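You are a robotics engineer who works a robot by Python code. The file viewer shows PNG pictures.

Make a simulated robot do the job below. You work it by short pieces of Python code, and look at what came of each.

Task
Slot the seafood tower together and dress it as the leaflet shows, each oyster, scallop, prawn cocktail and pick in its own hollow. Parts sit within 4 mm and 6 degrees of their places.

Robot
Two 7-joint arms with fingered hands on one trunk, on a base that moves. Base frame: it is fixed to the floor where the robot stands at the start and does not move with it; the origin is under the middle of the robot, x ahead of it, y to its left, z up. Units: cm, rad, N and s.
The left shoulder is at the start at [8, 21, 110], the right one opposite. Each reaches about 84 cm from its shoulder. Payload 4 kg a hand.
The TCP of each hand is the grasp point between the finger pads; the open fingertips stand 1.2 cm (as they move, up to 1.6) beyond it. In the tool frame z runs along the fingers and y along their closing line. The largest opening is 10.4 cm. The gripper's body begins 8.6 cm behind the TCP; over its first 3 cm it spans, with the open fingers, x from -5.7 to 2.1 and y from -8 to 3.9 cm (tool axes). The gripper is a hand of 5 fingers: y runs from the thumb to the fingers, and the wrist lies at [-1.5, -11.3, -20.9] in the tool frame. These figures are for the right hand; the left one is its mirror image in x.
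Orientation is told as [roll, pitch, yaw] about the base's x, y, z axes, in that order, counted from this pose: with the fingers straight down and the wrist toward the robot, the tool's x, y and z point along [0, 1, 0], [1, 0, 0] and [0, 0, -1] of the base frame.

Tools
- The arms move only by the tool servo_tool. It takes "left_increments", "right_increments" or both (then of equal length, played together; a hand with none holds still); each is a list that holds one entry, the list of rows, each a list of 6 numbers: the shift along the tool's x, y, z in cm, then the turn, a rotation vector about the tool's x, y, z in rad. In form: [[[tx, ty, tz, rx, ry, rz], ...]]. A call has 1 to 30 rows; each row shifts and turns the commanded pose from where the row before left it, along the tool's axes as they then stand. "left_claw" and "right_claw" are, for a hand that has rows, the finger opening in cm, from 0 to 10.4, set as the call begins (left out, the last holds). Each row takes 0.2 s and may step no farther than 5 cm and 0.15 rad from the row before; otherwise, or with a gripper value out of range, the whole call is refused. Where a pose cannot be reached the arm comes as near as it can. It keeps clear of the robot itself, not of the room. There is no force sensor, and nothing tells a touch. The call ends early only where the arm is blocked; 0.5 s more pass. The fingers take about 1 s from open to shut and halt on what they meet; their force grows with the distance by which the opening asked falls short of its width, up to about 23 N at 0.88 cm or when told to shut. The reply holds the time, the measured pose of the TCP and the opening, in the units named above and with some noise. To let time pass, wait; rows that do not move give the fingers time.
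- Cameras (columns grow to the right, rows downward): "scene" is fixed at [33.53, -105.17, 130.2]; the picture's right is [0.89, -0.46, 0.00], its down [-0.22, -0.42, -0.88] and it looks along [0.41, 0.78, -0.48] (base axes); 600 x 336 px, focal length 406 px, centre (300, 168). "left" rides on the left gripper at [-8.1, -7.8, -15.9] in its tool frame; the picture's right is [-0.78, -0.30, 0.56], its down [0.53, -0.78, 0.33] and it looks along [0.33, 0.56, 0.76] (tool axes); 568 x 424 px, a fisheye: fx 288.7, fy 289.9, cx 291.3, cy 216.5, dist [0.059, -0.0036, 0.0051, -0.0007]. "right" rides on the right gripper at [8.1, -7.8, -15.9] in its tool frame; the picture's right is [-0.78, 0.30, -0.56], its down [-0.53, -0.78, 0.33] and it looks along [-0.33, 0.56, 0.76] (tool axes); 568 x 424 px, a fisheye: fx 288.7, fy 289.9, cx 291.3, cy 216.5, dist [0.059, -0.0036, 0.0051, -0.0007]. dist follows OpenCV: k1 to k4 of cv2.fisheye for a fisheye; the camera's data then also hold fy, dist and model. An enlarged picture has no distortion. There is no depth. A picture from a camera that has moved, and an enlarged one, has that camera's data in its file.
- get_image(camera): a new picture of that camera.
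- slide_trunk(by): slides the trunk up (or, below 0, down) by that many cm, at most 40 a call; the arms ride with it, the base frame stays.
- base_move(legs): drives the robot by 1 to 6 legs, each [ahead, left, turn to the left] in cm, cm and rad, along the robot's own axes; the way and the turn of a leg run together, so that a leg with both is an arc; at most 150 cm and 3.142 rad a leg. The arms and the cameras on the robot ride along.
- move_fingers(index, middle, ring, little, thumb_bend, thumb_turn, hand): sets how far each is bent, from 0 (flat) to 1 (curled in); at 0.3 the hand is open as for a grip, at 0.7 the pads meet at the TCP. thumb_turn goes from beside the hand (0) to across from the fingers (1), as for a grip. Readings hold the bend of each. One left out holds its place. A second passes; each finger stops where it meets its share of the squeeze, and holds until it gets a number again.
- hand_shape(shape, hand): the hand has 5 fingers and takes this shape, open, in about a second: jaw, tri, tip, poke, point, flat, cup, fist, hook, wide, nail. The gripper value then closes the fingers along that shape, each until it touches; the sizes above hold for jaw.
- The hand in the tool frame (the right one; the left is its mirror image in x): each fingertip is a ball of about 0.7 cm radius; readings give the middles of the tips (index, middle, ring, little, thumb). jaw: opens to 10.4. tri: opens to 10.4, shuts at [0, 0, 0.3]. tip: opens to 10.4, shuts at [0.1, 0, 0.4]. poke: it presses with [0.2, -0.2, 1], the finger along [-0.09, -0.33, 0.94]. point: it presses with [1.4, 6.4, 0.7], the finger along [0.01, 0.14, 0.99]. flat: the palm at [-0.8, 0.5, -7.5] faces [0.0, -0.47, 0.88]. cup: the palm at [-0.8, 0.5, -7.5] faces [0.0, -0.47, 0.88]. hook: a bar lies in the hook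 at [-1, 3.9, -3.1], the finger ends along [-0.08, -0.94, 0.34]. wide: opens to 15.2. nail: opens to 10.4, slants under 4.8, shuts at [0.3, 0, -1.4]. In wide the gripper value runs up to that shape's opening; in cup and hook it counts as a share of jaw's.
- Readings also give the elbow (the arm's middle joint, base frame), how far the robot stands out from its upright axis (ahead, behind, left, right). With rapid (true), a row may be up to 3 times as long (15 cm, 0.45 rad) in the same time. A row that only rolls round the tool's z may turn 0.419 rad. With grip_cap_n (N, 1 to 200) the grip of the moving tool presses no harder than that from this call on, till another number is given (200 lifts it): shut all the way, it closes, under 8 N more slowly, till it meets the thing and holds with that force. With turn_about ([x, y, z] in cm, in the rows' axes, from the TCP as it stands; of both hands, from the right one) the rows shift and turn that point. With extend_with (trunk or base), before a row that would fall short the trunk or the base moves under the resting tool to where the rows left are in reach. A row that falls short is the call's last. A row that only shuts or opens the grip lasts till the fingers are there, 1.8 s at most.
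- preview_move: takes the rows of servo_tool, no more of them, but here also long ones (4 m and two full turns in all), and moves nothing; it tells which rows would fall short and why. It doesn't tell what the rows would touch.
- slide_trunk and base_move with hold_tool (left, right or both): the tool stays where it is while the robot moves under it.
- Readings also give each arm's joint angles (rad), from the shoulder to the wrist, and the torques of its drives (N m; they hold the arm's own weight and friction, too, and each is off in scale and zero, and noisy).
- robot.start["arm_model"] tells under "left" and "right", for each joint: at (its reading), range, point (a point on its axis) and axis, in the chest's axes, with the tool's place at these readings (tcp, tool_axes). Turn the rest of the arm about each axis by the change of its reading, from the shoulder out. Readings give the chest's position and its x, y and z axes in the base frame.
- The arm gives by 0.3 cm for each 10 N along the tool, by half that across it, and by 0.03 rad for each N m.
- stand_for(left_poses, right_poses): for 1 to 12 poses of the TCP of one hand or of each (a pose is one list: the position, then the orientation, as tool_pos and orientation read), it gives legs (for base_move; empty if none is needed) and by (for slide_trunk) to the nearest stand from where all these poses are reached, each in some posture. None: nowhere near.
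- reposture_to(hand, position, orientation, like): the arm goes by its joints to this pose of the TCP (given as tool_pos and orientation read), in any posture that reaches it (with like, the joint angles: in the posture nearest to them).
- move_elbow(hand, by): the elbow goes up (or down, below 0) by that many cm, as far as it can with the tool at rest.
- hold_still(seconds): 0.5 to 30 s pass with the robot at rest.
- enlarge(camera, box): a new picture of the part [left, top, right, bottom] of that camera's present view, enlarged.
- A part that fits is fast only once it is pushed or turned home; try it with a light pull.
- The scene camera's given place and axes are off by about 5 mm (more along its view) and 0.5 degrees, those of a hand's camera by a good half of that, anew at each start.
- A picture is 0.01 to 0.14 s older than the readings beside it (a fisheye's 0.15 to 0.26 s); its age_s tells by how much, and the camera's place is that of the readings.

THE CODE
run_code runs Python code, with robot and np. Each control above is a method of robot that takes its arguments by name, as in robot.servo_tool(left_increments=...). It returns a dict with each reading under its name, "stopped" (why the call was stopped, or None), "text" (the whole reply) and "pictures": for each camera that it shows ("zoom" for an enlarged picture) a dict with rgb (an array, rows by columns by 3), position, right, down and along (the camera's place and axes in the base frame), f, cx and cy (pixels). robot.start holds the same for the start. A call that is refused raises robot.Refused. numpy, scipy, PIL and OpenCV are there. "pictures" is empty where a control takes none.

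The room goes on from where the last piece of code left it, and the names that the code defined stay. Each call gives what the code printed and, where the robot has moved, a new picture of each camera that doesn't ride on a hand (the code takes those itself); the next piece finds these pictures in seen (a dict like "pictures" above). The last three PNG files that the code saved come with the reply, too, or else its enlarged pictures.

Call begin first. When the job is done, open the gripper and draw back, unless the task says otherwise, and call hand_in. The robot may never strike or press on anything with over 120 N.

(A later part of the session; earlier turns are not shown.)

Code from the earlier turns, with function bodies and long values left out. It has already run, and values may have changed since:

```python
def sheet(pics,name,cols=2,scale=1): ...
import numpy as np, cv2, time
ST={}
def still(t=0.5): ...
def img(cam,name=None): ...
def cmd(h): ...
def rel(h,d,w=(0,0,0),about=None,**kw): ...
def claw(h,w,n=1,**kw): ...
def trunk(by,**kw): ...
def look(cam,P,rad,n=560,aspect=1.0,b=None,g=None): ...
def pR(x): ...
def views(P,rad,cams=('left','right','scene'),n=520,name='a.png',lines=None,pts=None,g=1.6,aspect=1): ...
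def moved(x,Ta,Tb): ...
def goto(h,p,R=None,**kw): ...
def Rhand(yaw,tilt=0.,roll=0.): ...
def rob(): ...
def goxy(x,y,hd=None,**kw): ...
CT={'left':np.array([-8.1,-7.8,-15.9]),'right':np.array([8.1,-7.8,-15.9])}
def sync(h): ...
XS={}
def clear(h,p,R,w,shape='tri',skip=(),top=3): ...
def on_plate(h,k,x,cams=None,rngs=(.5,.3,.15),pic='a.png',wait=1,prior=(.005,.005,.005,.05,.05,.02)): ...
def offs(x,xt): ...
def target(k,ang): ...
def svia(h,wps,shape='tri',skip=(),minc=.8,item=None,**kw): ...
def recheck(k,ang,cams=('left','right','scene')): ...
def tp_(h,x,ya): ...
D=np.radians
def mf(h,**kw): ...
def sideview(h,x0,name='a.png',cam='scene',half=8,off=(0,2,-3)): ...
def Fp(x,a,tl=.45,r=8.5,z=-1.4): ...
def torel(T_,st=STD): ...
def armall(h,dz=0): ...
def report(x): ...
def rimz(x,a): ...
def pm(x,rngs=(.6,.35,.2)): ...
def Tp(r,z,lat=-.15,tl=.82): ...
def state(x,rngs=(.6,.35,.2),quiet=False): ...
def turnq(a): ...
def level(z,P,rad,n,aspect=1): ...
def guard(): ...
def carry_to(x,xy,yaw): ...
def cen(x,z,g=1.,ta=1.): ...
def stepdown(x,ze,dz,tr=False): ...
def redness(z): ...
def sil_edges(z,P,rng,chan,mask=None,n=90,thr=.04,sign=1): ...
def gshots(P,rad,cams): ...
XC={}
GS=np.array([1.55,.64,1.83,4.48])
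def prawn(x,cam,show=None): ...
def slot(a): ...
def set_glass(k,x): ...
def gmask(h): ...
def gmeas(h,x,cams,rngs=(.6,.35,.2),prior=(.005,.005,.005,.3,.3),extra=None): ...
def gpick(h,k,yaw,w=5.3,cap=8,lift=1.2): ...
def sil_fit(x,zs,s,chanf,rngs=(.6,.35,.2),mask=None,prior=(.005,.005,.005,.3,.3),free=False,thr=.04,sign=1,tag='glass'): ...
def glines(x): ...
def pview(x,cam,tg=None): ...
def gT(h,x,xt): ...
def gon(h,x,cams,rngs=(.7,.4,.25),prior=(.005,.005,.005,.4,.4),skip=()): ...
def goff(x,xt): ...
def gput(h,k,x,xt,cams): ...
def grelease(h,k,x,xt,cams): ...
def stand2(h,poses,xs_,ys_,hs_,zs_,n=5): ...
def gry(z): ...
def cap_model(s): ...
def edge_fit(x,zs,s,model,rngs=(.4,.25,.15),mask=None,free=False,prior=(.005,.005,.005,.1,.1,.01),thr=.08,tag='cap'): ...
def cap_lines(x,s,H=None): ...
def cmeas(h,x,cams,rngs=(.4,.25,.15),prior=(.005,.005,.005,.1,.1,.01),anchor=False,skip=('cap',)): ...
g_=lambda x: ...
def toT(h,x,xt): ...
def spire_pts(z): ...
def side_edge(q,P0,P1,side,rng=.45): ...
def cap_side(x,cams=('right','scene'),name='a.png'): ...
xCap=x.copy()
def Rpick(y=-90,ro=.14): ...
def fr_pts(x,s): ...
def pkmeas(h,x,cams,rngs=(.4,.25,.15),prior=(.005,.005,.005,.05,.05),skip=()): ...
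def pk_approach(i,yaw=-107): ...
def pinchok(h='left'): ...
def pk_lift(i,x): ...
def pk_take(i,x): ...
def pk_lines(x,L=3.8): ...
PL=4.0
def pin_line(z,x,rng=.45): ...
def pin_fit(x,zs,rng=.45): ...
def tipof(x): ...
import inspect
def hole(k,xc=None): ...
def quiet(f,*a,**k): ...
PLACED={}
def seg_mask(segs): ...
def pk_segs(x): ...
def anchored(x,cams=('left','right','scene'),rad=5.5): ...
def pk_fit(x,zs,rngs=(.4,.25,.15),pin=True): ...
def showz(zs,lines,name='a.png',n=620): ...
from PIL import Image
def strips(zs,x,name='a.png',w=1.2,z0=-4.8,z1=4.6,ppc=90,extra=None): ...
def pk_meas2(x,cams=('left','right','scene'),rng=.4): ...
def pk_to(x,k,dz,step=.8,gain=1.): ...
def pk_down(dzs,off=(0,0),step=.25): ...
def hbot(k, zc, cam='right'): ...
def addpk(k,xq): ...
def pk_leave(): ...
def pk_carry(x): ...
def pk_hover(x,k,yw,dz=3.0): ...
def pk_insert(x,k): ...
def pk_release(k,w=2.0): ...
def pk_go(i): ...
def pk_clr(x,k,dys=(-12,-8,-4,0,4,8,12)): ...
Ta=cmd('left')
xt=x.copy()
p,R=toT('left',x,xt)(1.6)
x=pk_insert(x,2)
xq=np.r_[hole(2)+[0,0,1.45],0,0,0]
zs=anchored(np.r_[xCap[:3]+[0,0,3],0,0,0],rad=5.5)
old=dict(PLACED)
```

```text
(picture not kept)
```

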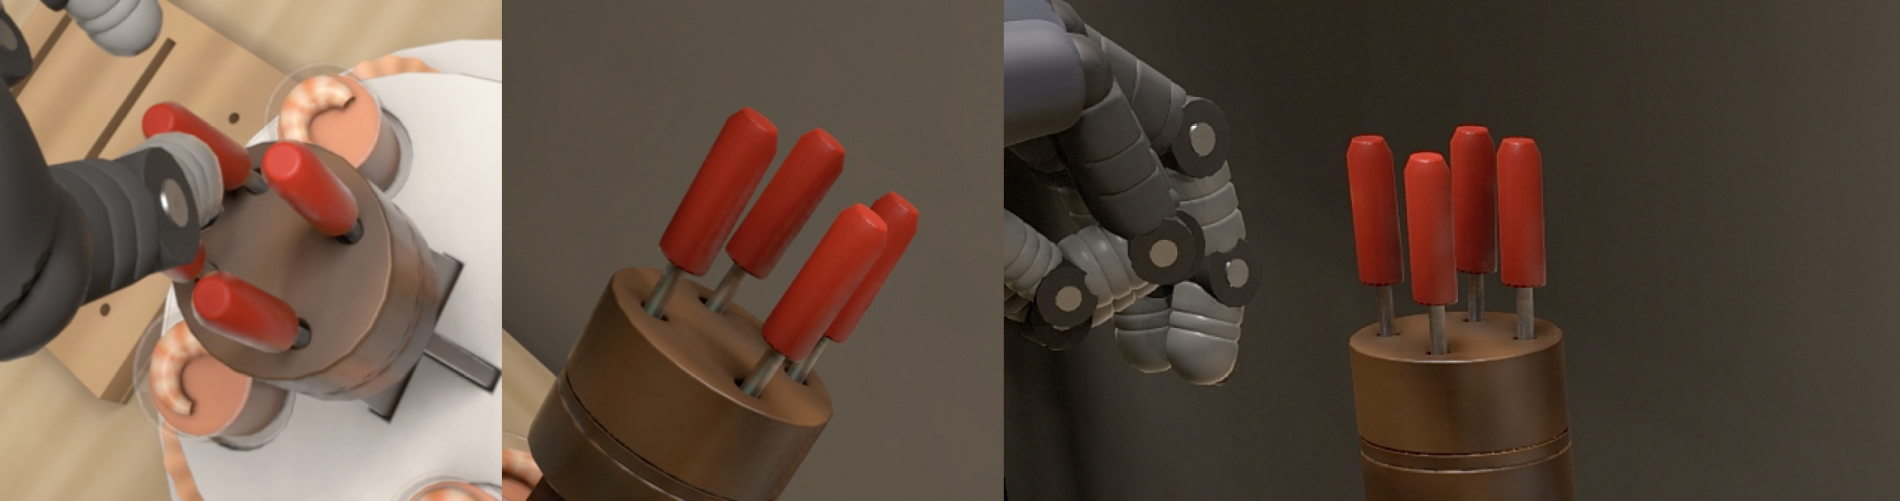

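```python
p,R=cmd('left'); print(svia('left',[(np.array([61,4,p[2]+.5]),R),(np.array([61,17,115.]),Rpick(-58))],shape='tip',step=2,astep=.1))
print(svia('right',[(np.array([40,-40,118.]),Rhand(0,.3))])); still()
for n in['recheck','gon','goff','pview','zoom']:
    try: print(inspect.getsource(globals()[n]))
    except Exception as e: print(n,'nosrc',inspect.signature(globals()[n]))
print({k:np.round(v,2) for k,v in XS.items()}); print({k:np.round(v,2) for k,v in XC.items()})
a=robot.enlarge(camera='scene',box=[335,65,565,280])['pictures']['zoom']['rgb']
b=robot.enlarge(camera='scene',box=[140,25,290,195])['pictures']['zoom']['rgb']
Image.fromarray(a).resize((a.shape[1]*3,a.shape[0]*3),Image.LANCZOS).save('l.png'); Image.fromarray(b).resize((b.shape[1]*3,b.shape[0]*3),Image.LANCZOS).save('t.png')
```

```text
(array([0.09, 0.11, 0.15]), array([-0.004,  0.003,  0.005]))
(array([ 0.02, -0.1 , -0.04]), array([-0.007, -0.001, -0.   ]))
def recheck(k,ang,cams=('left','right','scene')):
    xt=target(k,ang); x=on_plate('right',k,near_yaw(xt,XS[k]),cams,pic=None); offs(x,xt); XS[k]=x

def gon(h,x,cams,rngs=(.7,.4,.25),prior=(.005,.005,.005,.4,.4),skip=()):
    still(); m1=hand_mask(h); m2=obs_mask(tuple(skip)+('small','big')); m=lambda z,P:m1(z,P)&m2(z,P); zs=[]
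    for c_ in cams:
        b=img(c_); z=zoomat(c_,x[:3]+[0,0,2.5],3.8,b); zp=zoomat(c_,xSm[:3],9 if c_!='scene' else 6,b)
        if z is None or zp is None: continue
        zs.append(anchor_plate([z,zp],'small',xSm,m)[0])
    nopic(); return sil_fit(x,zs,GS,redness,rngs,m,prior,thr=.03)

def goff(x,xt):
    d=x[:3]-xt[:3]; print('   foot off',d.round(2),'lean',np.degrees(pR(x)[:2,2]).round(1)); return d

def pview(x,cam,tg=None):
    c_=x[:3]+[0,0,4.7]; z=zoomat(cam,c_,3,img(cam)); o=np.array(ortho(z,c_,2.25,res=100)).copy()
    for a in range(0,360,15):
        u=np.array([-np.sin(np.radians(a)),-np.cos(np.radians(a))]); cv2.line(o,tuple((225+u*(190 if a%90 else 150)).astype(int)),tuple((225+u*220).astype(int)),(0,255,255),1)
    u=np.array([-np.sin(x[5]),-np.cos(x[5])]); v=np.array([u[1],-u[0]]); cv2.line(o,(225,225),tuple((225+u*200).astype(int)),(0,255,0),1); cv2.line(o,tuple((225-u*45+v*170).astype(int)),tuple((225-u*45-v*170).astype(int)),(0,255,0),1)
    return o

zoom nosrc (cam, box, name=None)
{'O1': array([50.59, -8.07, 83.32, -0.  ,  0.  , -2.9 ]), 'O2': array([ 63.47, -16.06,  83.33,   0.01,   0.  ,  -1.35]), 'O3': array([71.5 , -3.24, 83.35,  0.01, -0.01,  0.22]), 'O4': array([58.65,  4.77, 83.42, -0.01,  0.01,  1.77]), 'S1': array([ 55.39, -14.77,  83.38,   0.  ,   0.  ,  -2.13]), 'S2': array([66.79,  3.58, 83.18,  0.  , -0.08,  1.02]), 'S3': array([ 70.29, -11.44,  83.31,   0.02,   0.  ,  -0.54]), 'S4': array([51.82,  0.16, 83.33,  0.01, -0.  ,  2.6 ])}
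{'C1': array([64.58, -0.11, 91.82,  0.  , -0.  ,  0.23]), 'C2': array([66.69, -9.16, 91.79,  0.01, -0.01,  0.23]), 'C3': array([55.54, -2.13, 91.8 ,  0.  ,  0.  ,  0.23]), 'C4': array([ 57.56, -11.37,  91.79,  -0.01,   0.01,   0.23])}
at 2114 s; pictures: scene, l.png, t.png
```

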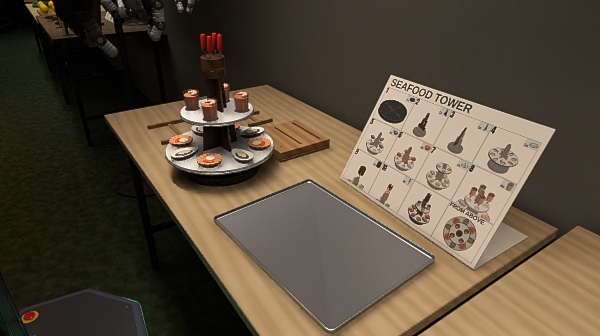

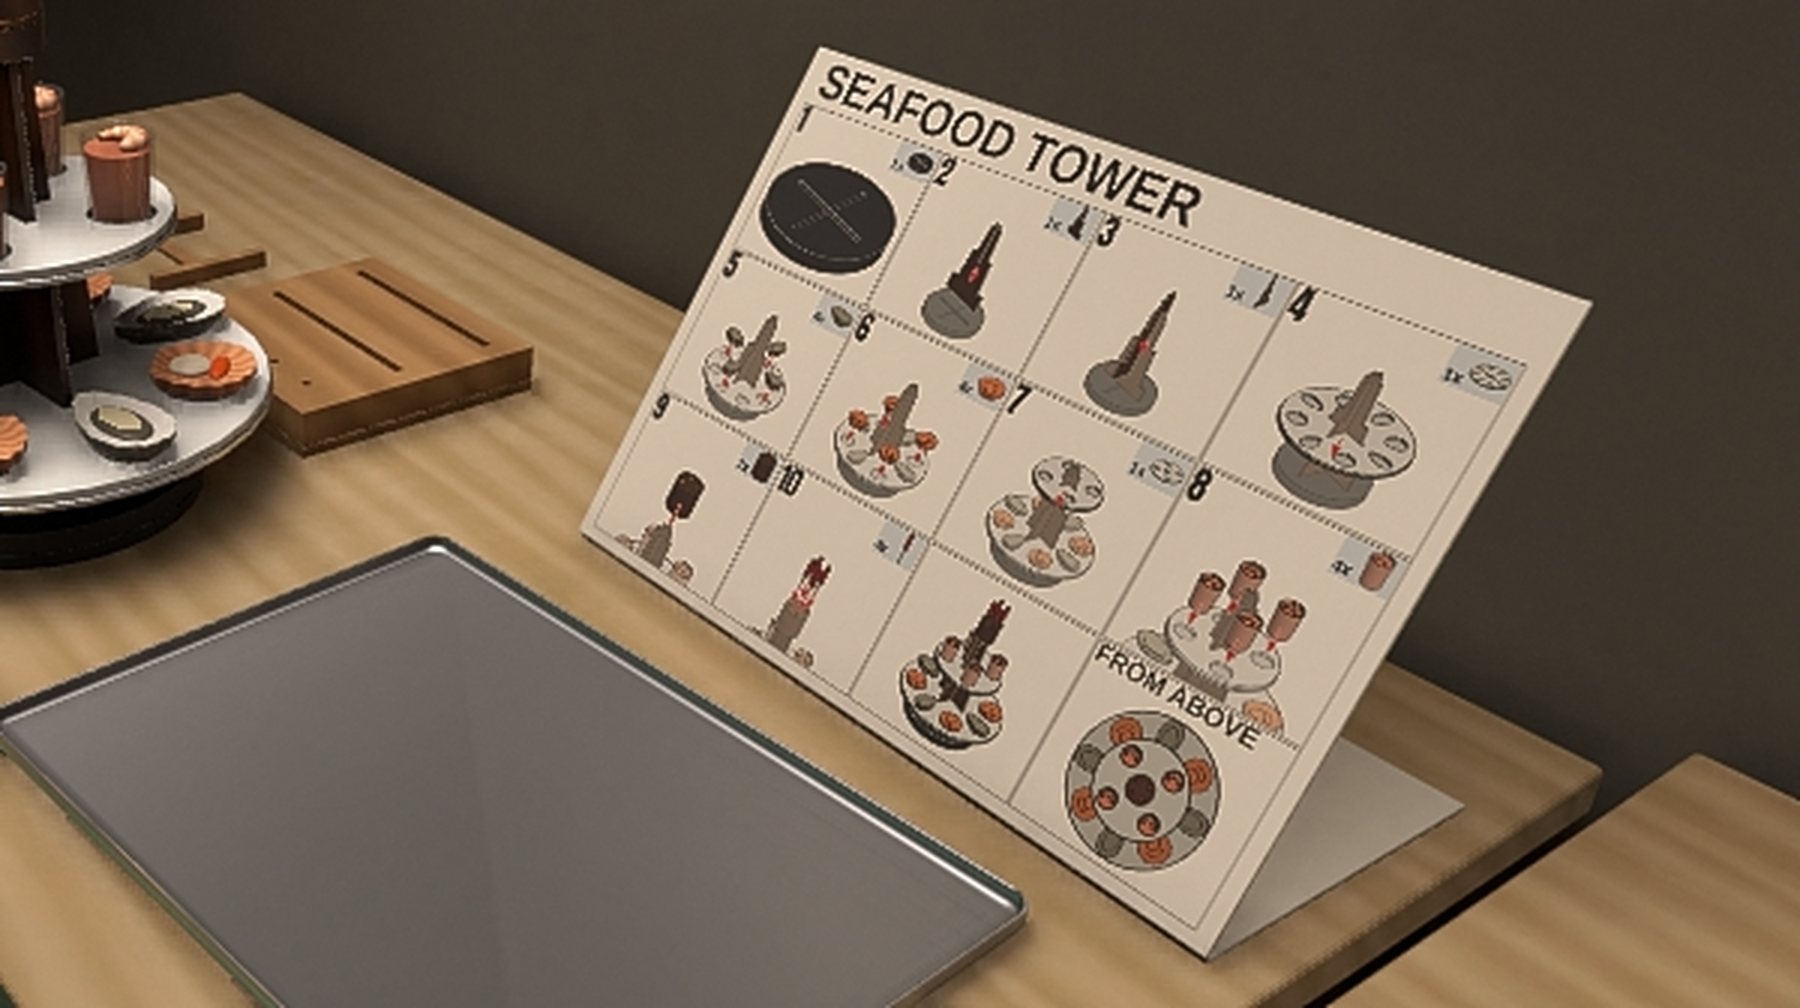

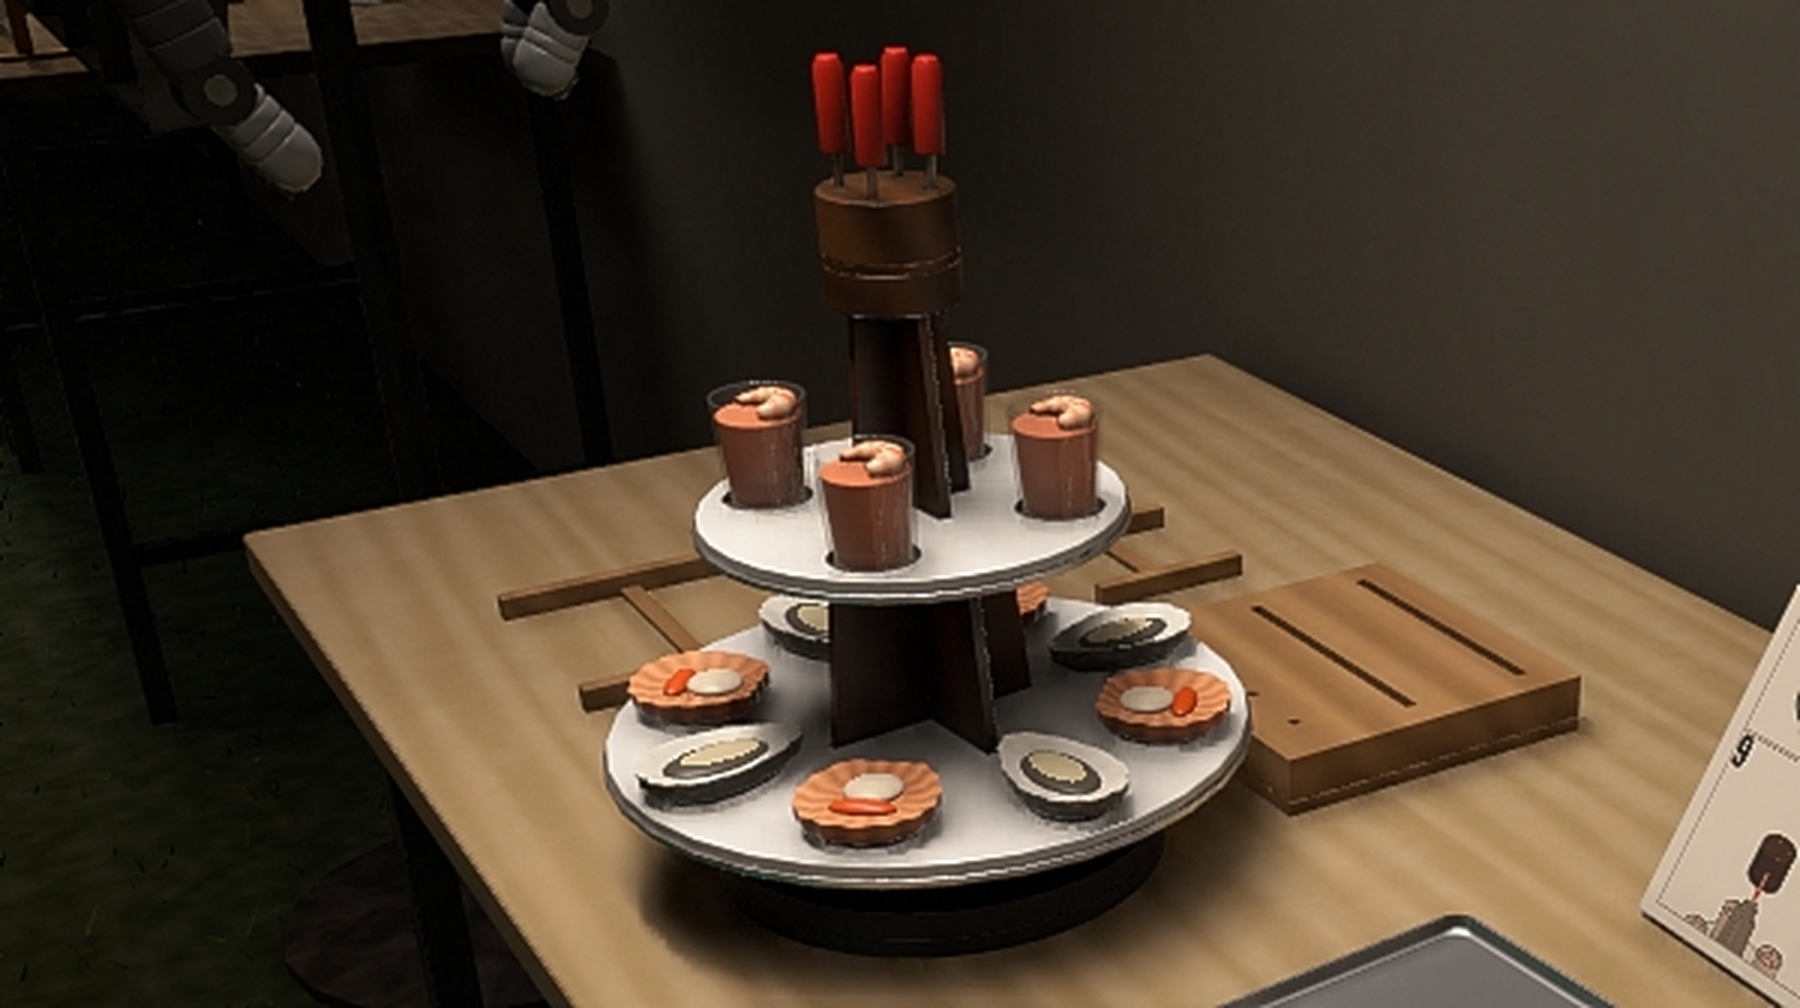

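```python
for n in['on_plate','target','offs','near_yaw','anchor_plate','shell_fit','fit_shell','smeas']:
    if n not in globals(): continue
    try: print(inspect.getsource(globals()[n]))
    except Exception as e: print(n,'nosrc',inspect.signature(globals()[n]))
print(CT, rob())
o=views(XS['S2'][:3],6,('left',),n=700)
```

```text
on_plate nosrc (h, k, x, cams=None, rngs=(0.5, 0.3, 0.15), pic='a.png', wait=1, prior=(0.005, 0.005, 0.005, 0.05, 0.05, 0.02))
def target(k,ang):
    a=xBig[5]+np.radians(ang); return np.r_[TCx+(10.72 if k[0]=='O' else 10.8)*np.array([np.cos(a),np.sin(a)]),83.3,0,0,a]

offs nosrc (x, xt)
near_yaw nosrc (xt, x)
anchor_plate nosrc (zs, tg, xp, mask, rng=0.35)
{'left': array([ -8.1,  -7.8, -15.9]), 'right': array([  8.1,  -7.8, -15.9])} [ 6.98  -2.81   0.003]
at 2114 s; pictures: a.png
```

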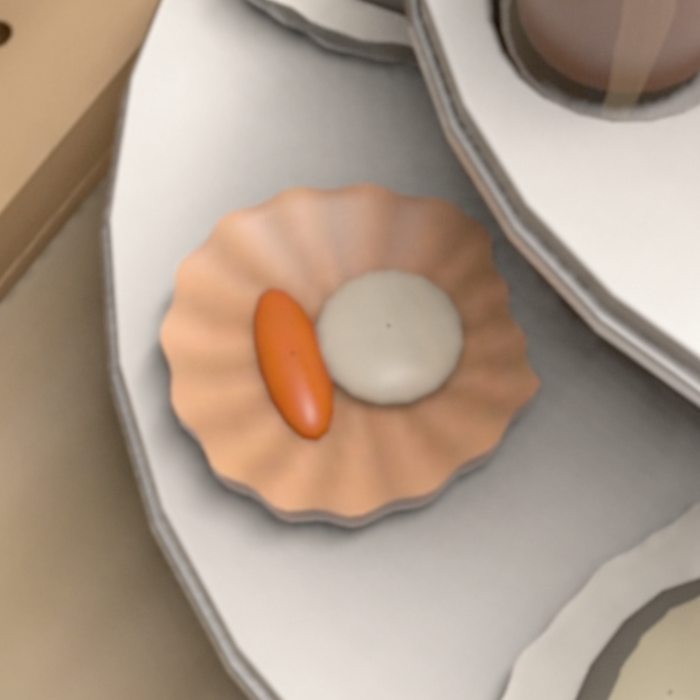

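```python
print(svia('left',[(np.array([54,27,118.]),Rhand(-.45,.8))],shape='tip',minc=5)); still()
dz=-27
for a in('left','right'): print(a,cmd(a)[0].round(1),armall(a,dz),clear(a,cmd(a)[0]+[0,0,dz],cmd(a)[1],5,top=2),ST[a+'_elbow'])
```

```text
(array([0.19, 0.22, 0.22]), array([-0.002, -0.001,  0.001]))
left [ 54.  27. 118.] ([(36.9, 'big'), (37.7, 'S4')], np.float64(88.3)) [(18.73, 'O4'), (18.76, 'big')] [13.42, 17.61, 115.37]
right [ 40. -40. 118.] ([(38.7, 'big'), (39.4, 'O1')], np.float64(88.8)) [(23.97, 'big'), (24.77, 'S1')] [9.95, -21.7, 115.87]
at 2117 s; pictures: scene
```

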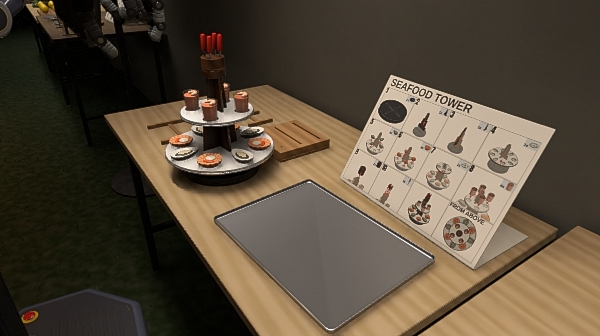

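```python
trunk(-27); still(1); sync('left'); sync('right'); print(img('left')['position'],img('right')['position'])
out=[]
for k,c_ in(('S2','left'),('O4','left'),('S4','left')):
    out.append(look(c_,XS[k][:3]-[0,0,.5],5.5,620,1,g=1.3))
sheet(out,'a.png',3)
o=views([61.1,-5.6,93],21,('left','right'),n=900,name='b.png',g=1.3)
```

```text
trunk None  [7.14, -2.92, 118.4]
[35.104 26.888 95.956] [ 27.862 -32.134 103.645]
at 2122 s; pictures: scene, a.png, b.png
```

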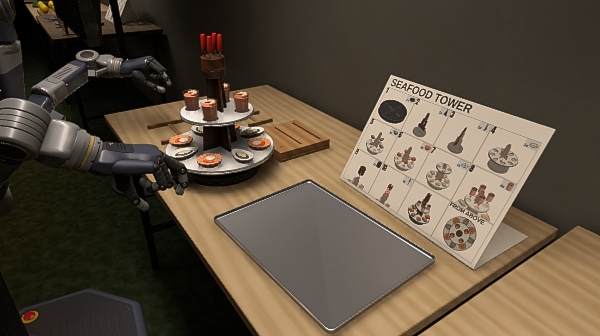

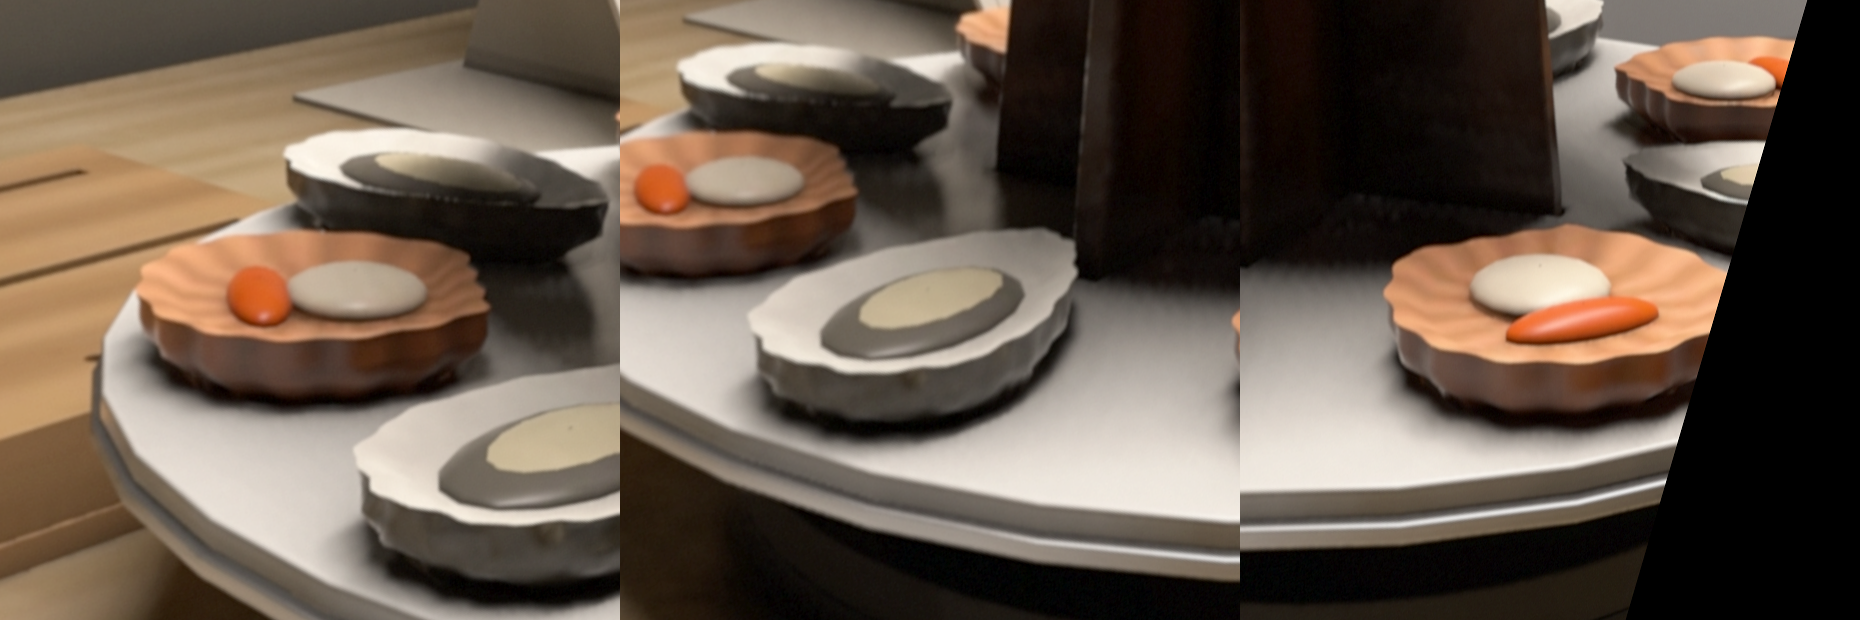

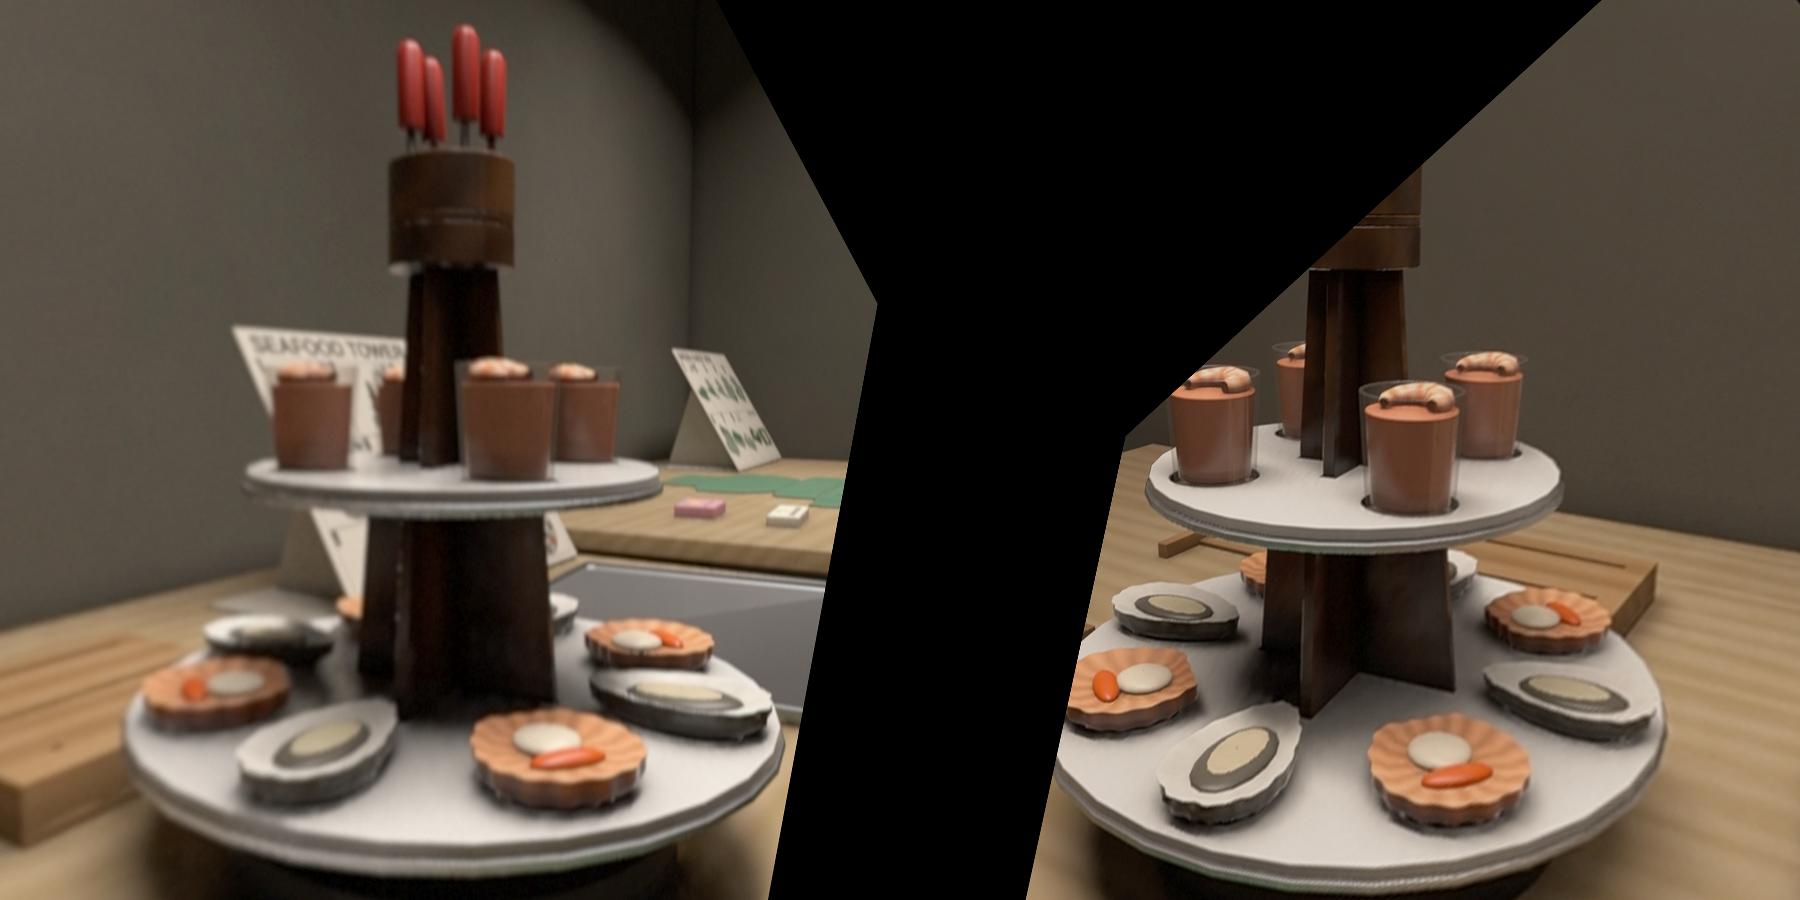

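```python
XS0={k:v.copy() for k,v in XS.items()}
XS['S2'][2:5]=[83.3,0,0]
for k,ang,cams in(('S2',45,('left',)),('O4',90,('left',)),('S4',135,('left','right','scene')),('O1',180,('left','right','scene')),('S1',-135,('right','scene')),('O2',-90,('right','scene')),('S3',-45,('right','scene')),('O3',0,('left','scene'))):
    print(k)
    try: recheck(k,ang,cams)
    except Exception as e: print('  err',e)
for k in XC:
    print(k)
    try:
        xg=gon('left',XC[k],('left','right','scene') if k!='C1' else ('left',),skip=(k,)); goff(xg,XC[k])
    except Exception as e: print('  err',e)
```

```text
S2
 anchor left [0. 0. 0.] [0. 0. 0.] med nan 0
 fit S [66.22  3.96 83.42] [-0.9  0.1 59.5] med 0.018 in 0.83 [52]
   off rim [0.06 0.69 0.12] foot [0.06 0.66] tilt [-0.9  0.1] yaw 1.5
O4
 anchor left [0. 0. 0.] [0. 0. 0.] med nan 0
 fit O [58.52  4.99 83.3 ] [ -0.3   0.1 100.9] med 0.004 in 0.99 [67]
   off rim [ 0.19  0.08 -0.  ] foot [0.18 0.07] tilt [-0.3  0.1] yaw -2.1
S4
 anchor left [0. 0. 0.] [0. 0. 0.] med nan 0
 fit S [51.75  0.04 83.29] [ -1.1  -1.3 148.8] med 0.019 in 0.82 [37, 50]
   off rim [ 0.08  0.13 -0.01] foot [0.13 0.09] tilt [-1.1 -1.3] yaw 0.8
O1
 anchor right [0. 0. 0.] [0. 0. 0.] med nan 0
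 fit O [50.57 -8.32 83.45] [  -0.3    0.2 -166.6] med 0.009 in 0.97 [63, 56]
   off rim [0.1  0.27 0.15] foot [0.09 0.25] tilt [-0.3  0.2] yaw 0.4
S1
 anchor right [0. 0. 0.] [0. 0. 0.] med nan 0
 fit S [ 55.35 -14.97  83.39] [  -0.3    1.3 -122. ] med 0.013 in 0.95 [50, 49]
   off rim [0.15 0.11 0.09] foot [0.11 0.1 ] tilt [-0.3  1.3] yaw -0.0
O2
 anchor right [0. 0. 0.] [0. 0. 0.] med nan 0
 fit O [ 63.44 -16.22  83.4 ] [  0.4   0.1 -77.6] med 0.016 in 0.99 [59, 68]
   off rim [ 0.14 -0.06  0.1 ] foot [ 0.14 -0.04] tilt [0.4 0.1] yaw -0.7
S3
 anchor right [0. 0. 0.] [0. 0. 0.] med nan 0
 fit S [ 70.22 -11.66  83.42] [  0.8   0.4 -30.9] med 0.021 in 0.92 [48, 54]
   off rim [ 0.17 -0.27  0.12] foot [ 0.15 -0.24] tilt [0.8 0.4] yaw 1.0
O3
 anchor left [0. 0. 0.] [0. 0. 0.] med nan 0
 fit O [71.6  -3.04 83.26] [ 0.1 -0.3 12.4] med 0.025 in 0.77 [60, 67]
   off rim [ 0.14  0.14 -0.04] foot [0.15 0.15] tilt [ 0.1 -0.3] yaw -0.6
C1
 anchor left [-0.06 -0.01  0.02] [-0.2 -0.4  0.4] med 0.010 13
 fit glass [64.74 -0.16 91.68] lean [-0.8 -0.7] med 0.015 in 0.89 [81] 
   foot off [ 0.16 -0.05 -0.14] lean [-0.8 -0.7]
C2
 anchor left [-0.02 -0.01  0.  ] [-0.1 -0.2  0.1] med 0.011 13
 fit glass [66.69 -9.16 91.79] lean [-0.2 -0.7] med 0.028 in 0.75 [27, 86] 
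   foot off [0. 0. 0.] lean [-0.2 -0.7]
C3
 anchor left [-0.02 -0.    0.02] [ 0.  -0.2  0.1] med 0.011 14
 fit glass [55.54 -2.06 91.66] lean [-0.7 -2.8] med 0.046 in 0.61 [76, 81] 
   foot off [-0.    0.07 -0.14] lean [-0.7 -2.8]
C4
 anchor left [-0.02 -0.03 -0.01] [ 0.2 -0.  -0.2] med 0.003 5
 fit glass [ 57.51 -11.42  91.72] lean [-0.2  0.2] med 0.026 in 0.69 [53, 83] 
   foot off [-0.05 -0.05 -0.07] lean [-0.2  0.2]
at 2132 s; pictures: scene, none.png
```

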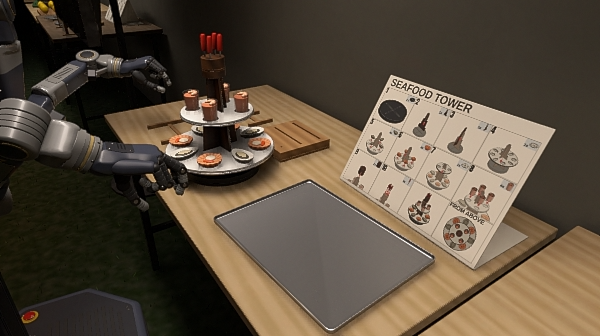

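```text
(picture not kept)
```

```python
xg=XC['C3'].copy(); xg[3:5]=0; Pg=fr_pts(xg,GS); nL=len(GS)//2
L=[Pg[j*72:(j+1)*72] for j in range(nL)]+[xg[:3]+np.array([[0,0,-1],[0,0,6]])]
o=views(xg[:3]+[0,0,2.5],3.8,('left','right','scene'),n=600,name='b.png',lines=L,g=1.3)
print(GS)
print(svia('left',[(np.array([57,24,101.]),Rhand(-.7,.5)),(np.array([66,19,100.]),Rpick(-75))],shape='tip',minc=4)); still(1); print(img('left')['position'],ST['left_elbow'])
XS['S2']=XS0['S2'].copy(); XS['S2'][2:5]=[83.33,0,0]
xt=target('S2',45); x_=on_plate('right','S2',XS['S2'],('left',),pic='a.png',prior=(.005,.005,3,1,1,.02)); offs(x_,xt)
```

```text
[1.55 0.64 1.83 4.48]
(array([ 0.02,  0.01, -0.21]), array([-0.001,  0.006,  0.001]))
[ 58.076  25.274 116.884] [38.79, 34.75, 111.12]
 anchor left [-0.11 -0.12  0.01] [ 0.6 -0.6 -0.6] med 0.008 2
 fit S [66.93  3.37 83.33] [-1.   2.3 58.8] med 0.027 in 0.92 [63]
   off rim [-0.06 -0.22  0.03] foot [-0.14 -0.26] tilt [-1.   2.3] yaw 0.8
at 2137 s; pictures: scene, b.png, a.png
```

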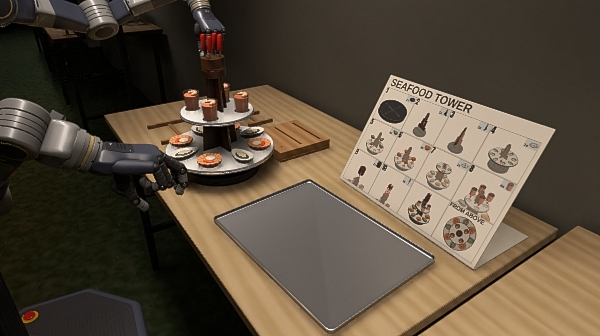

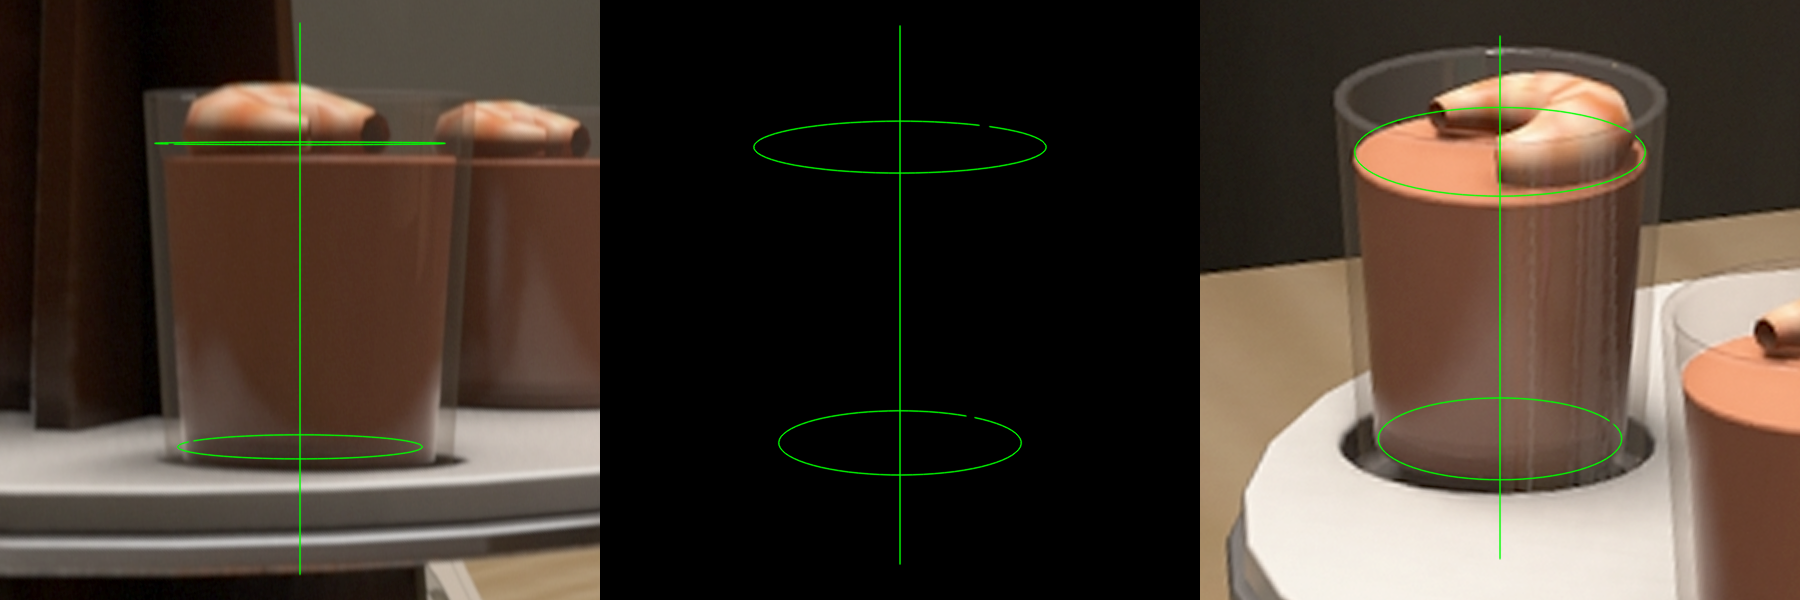

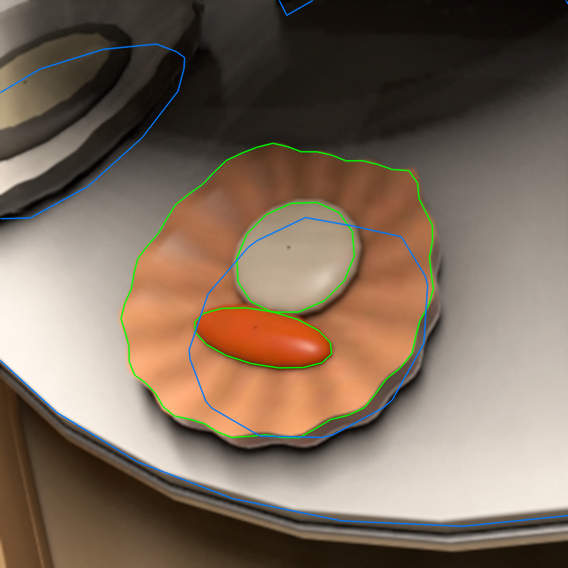

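```python
print(svia('left',[(np.array([60,27,101.]),Rhand(-.6,.45)),(np.array([48,32,101.]),Rhand(-.2,.5))],shape='tip',minc=4))
goxy(-3,-3,0); still(1); sync('left'); sync('right')
for a in('left','right'):
    robot.hand_shape(shape='jaw',hand=a); claw(a,10.4)
robot.hold_still(seconds=3); still()
print([(a,ST[a+'_opening'],cmd(a)[0].round(1)) for a in('left','right')])
b=robot.enlarge(camera='scene',box=[140,25,290,195])['pictures']['zoom']['rgb']; Image.fromarray(b).resize((b.shape[1]*3,b.shape[0]*3),Image.LANCZOS).save('t.png')
```

```text
(array([ 0.08,  0.12, -0.25]), array([ 0.001,  0.007, -0.   ]))
drive None  [-2.93, -2.89, -0.007]
[('left', 9.78, array([ 38.1,  31.8, 101.2])), ('right', 9.65, array([ 29.9, -40.2,  90.9]))]
at 2151 s; pictures: scene, t.png
```

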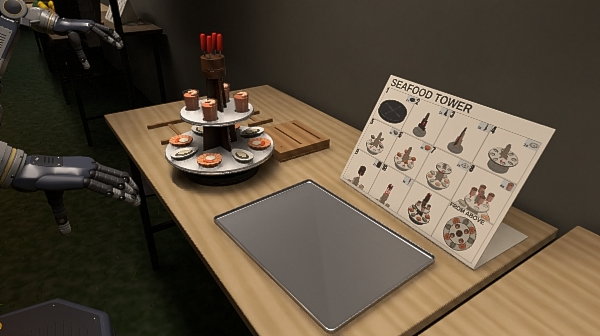

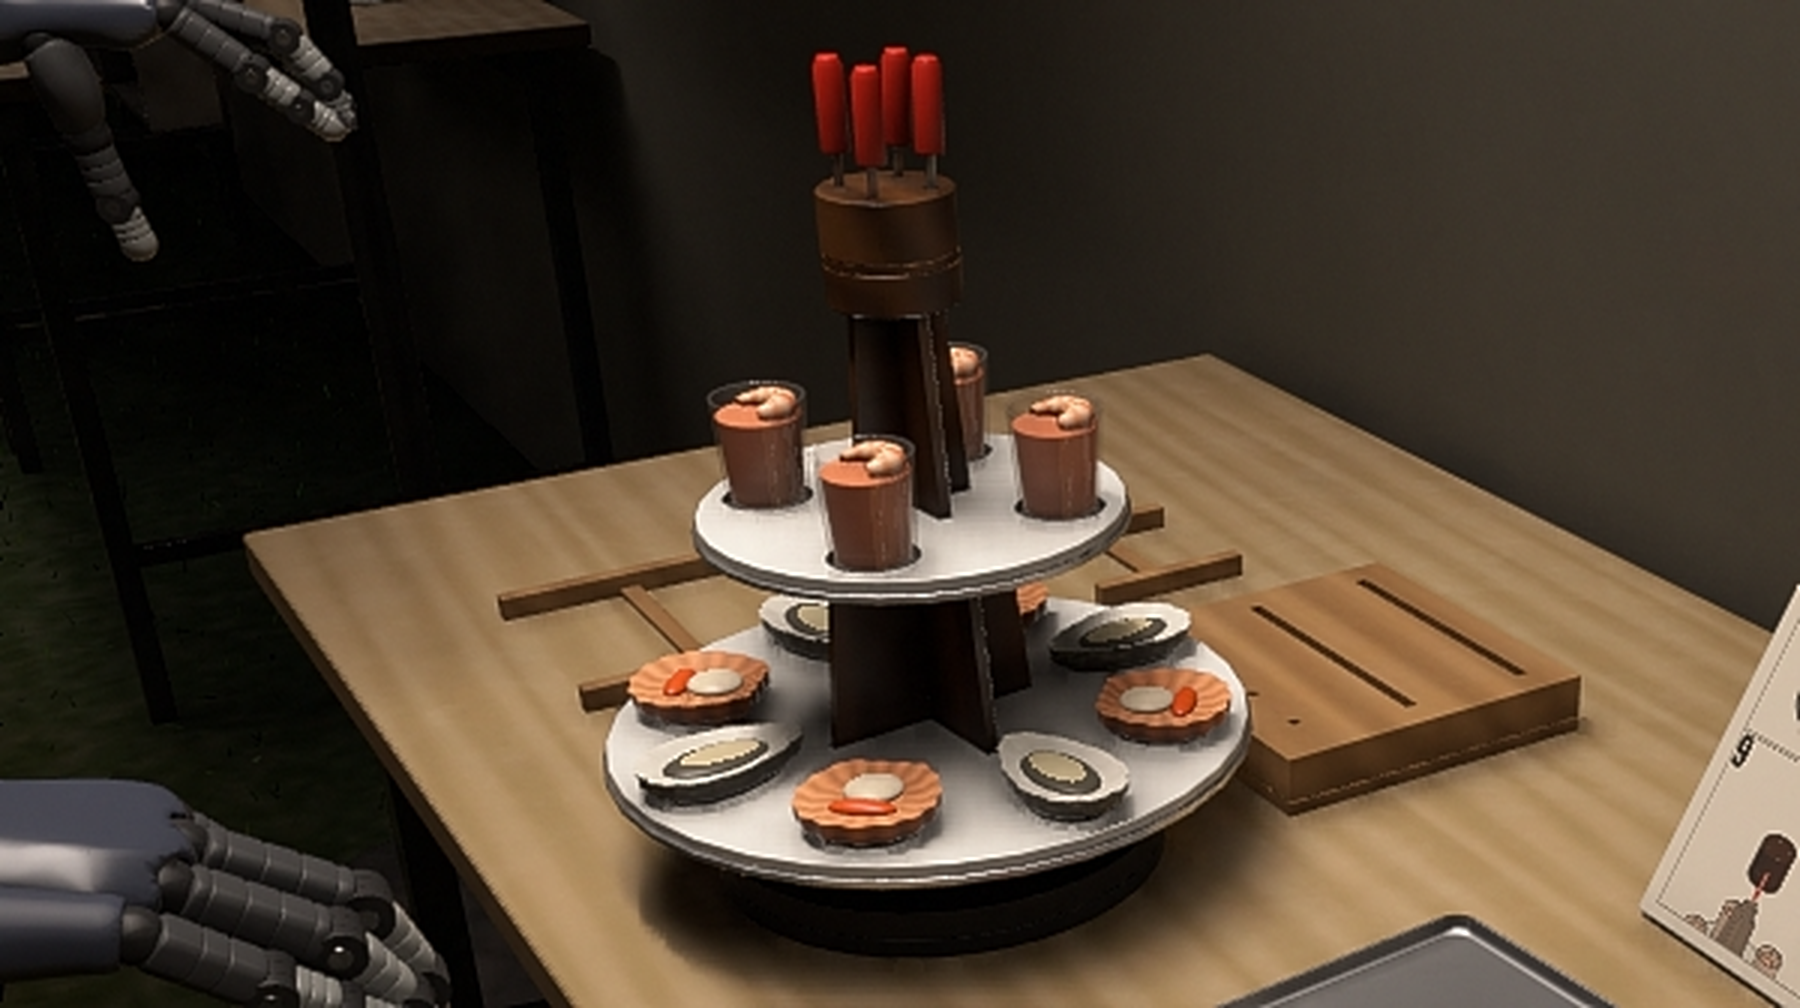

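Request:
hand_in()

```text
Handed in.
```

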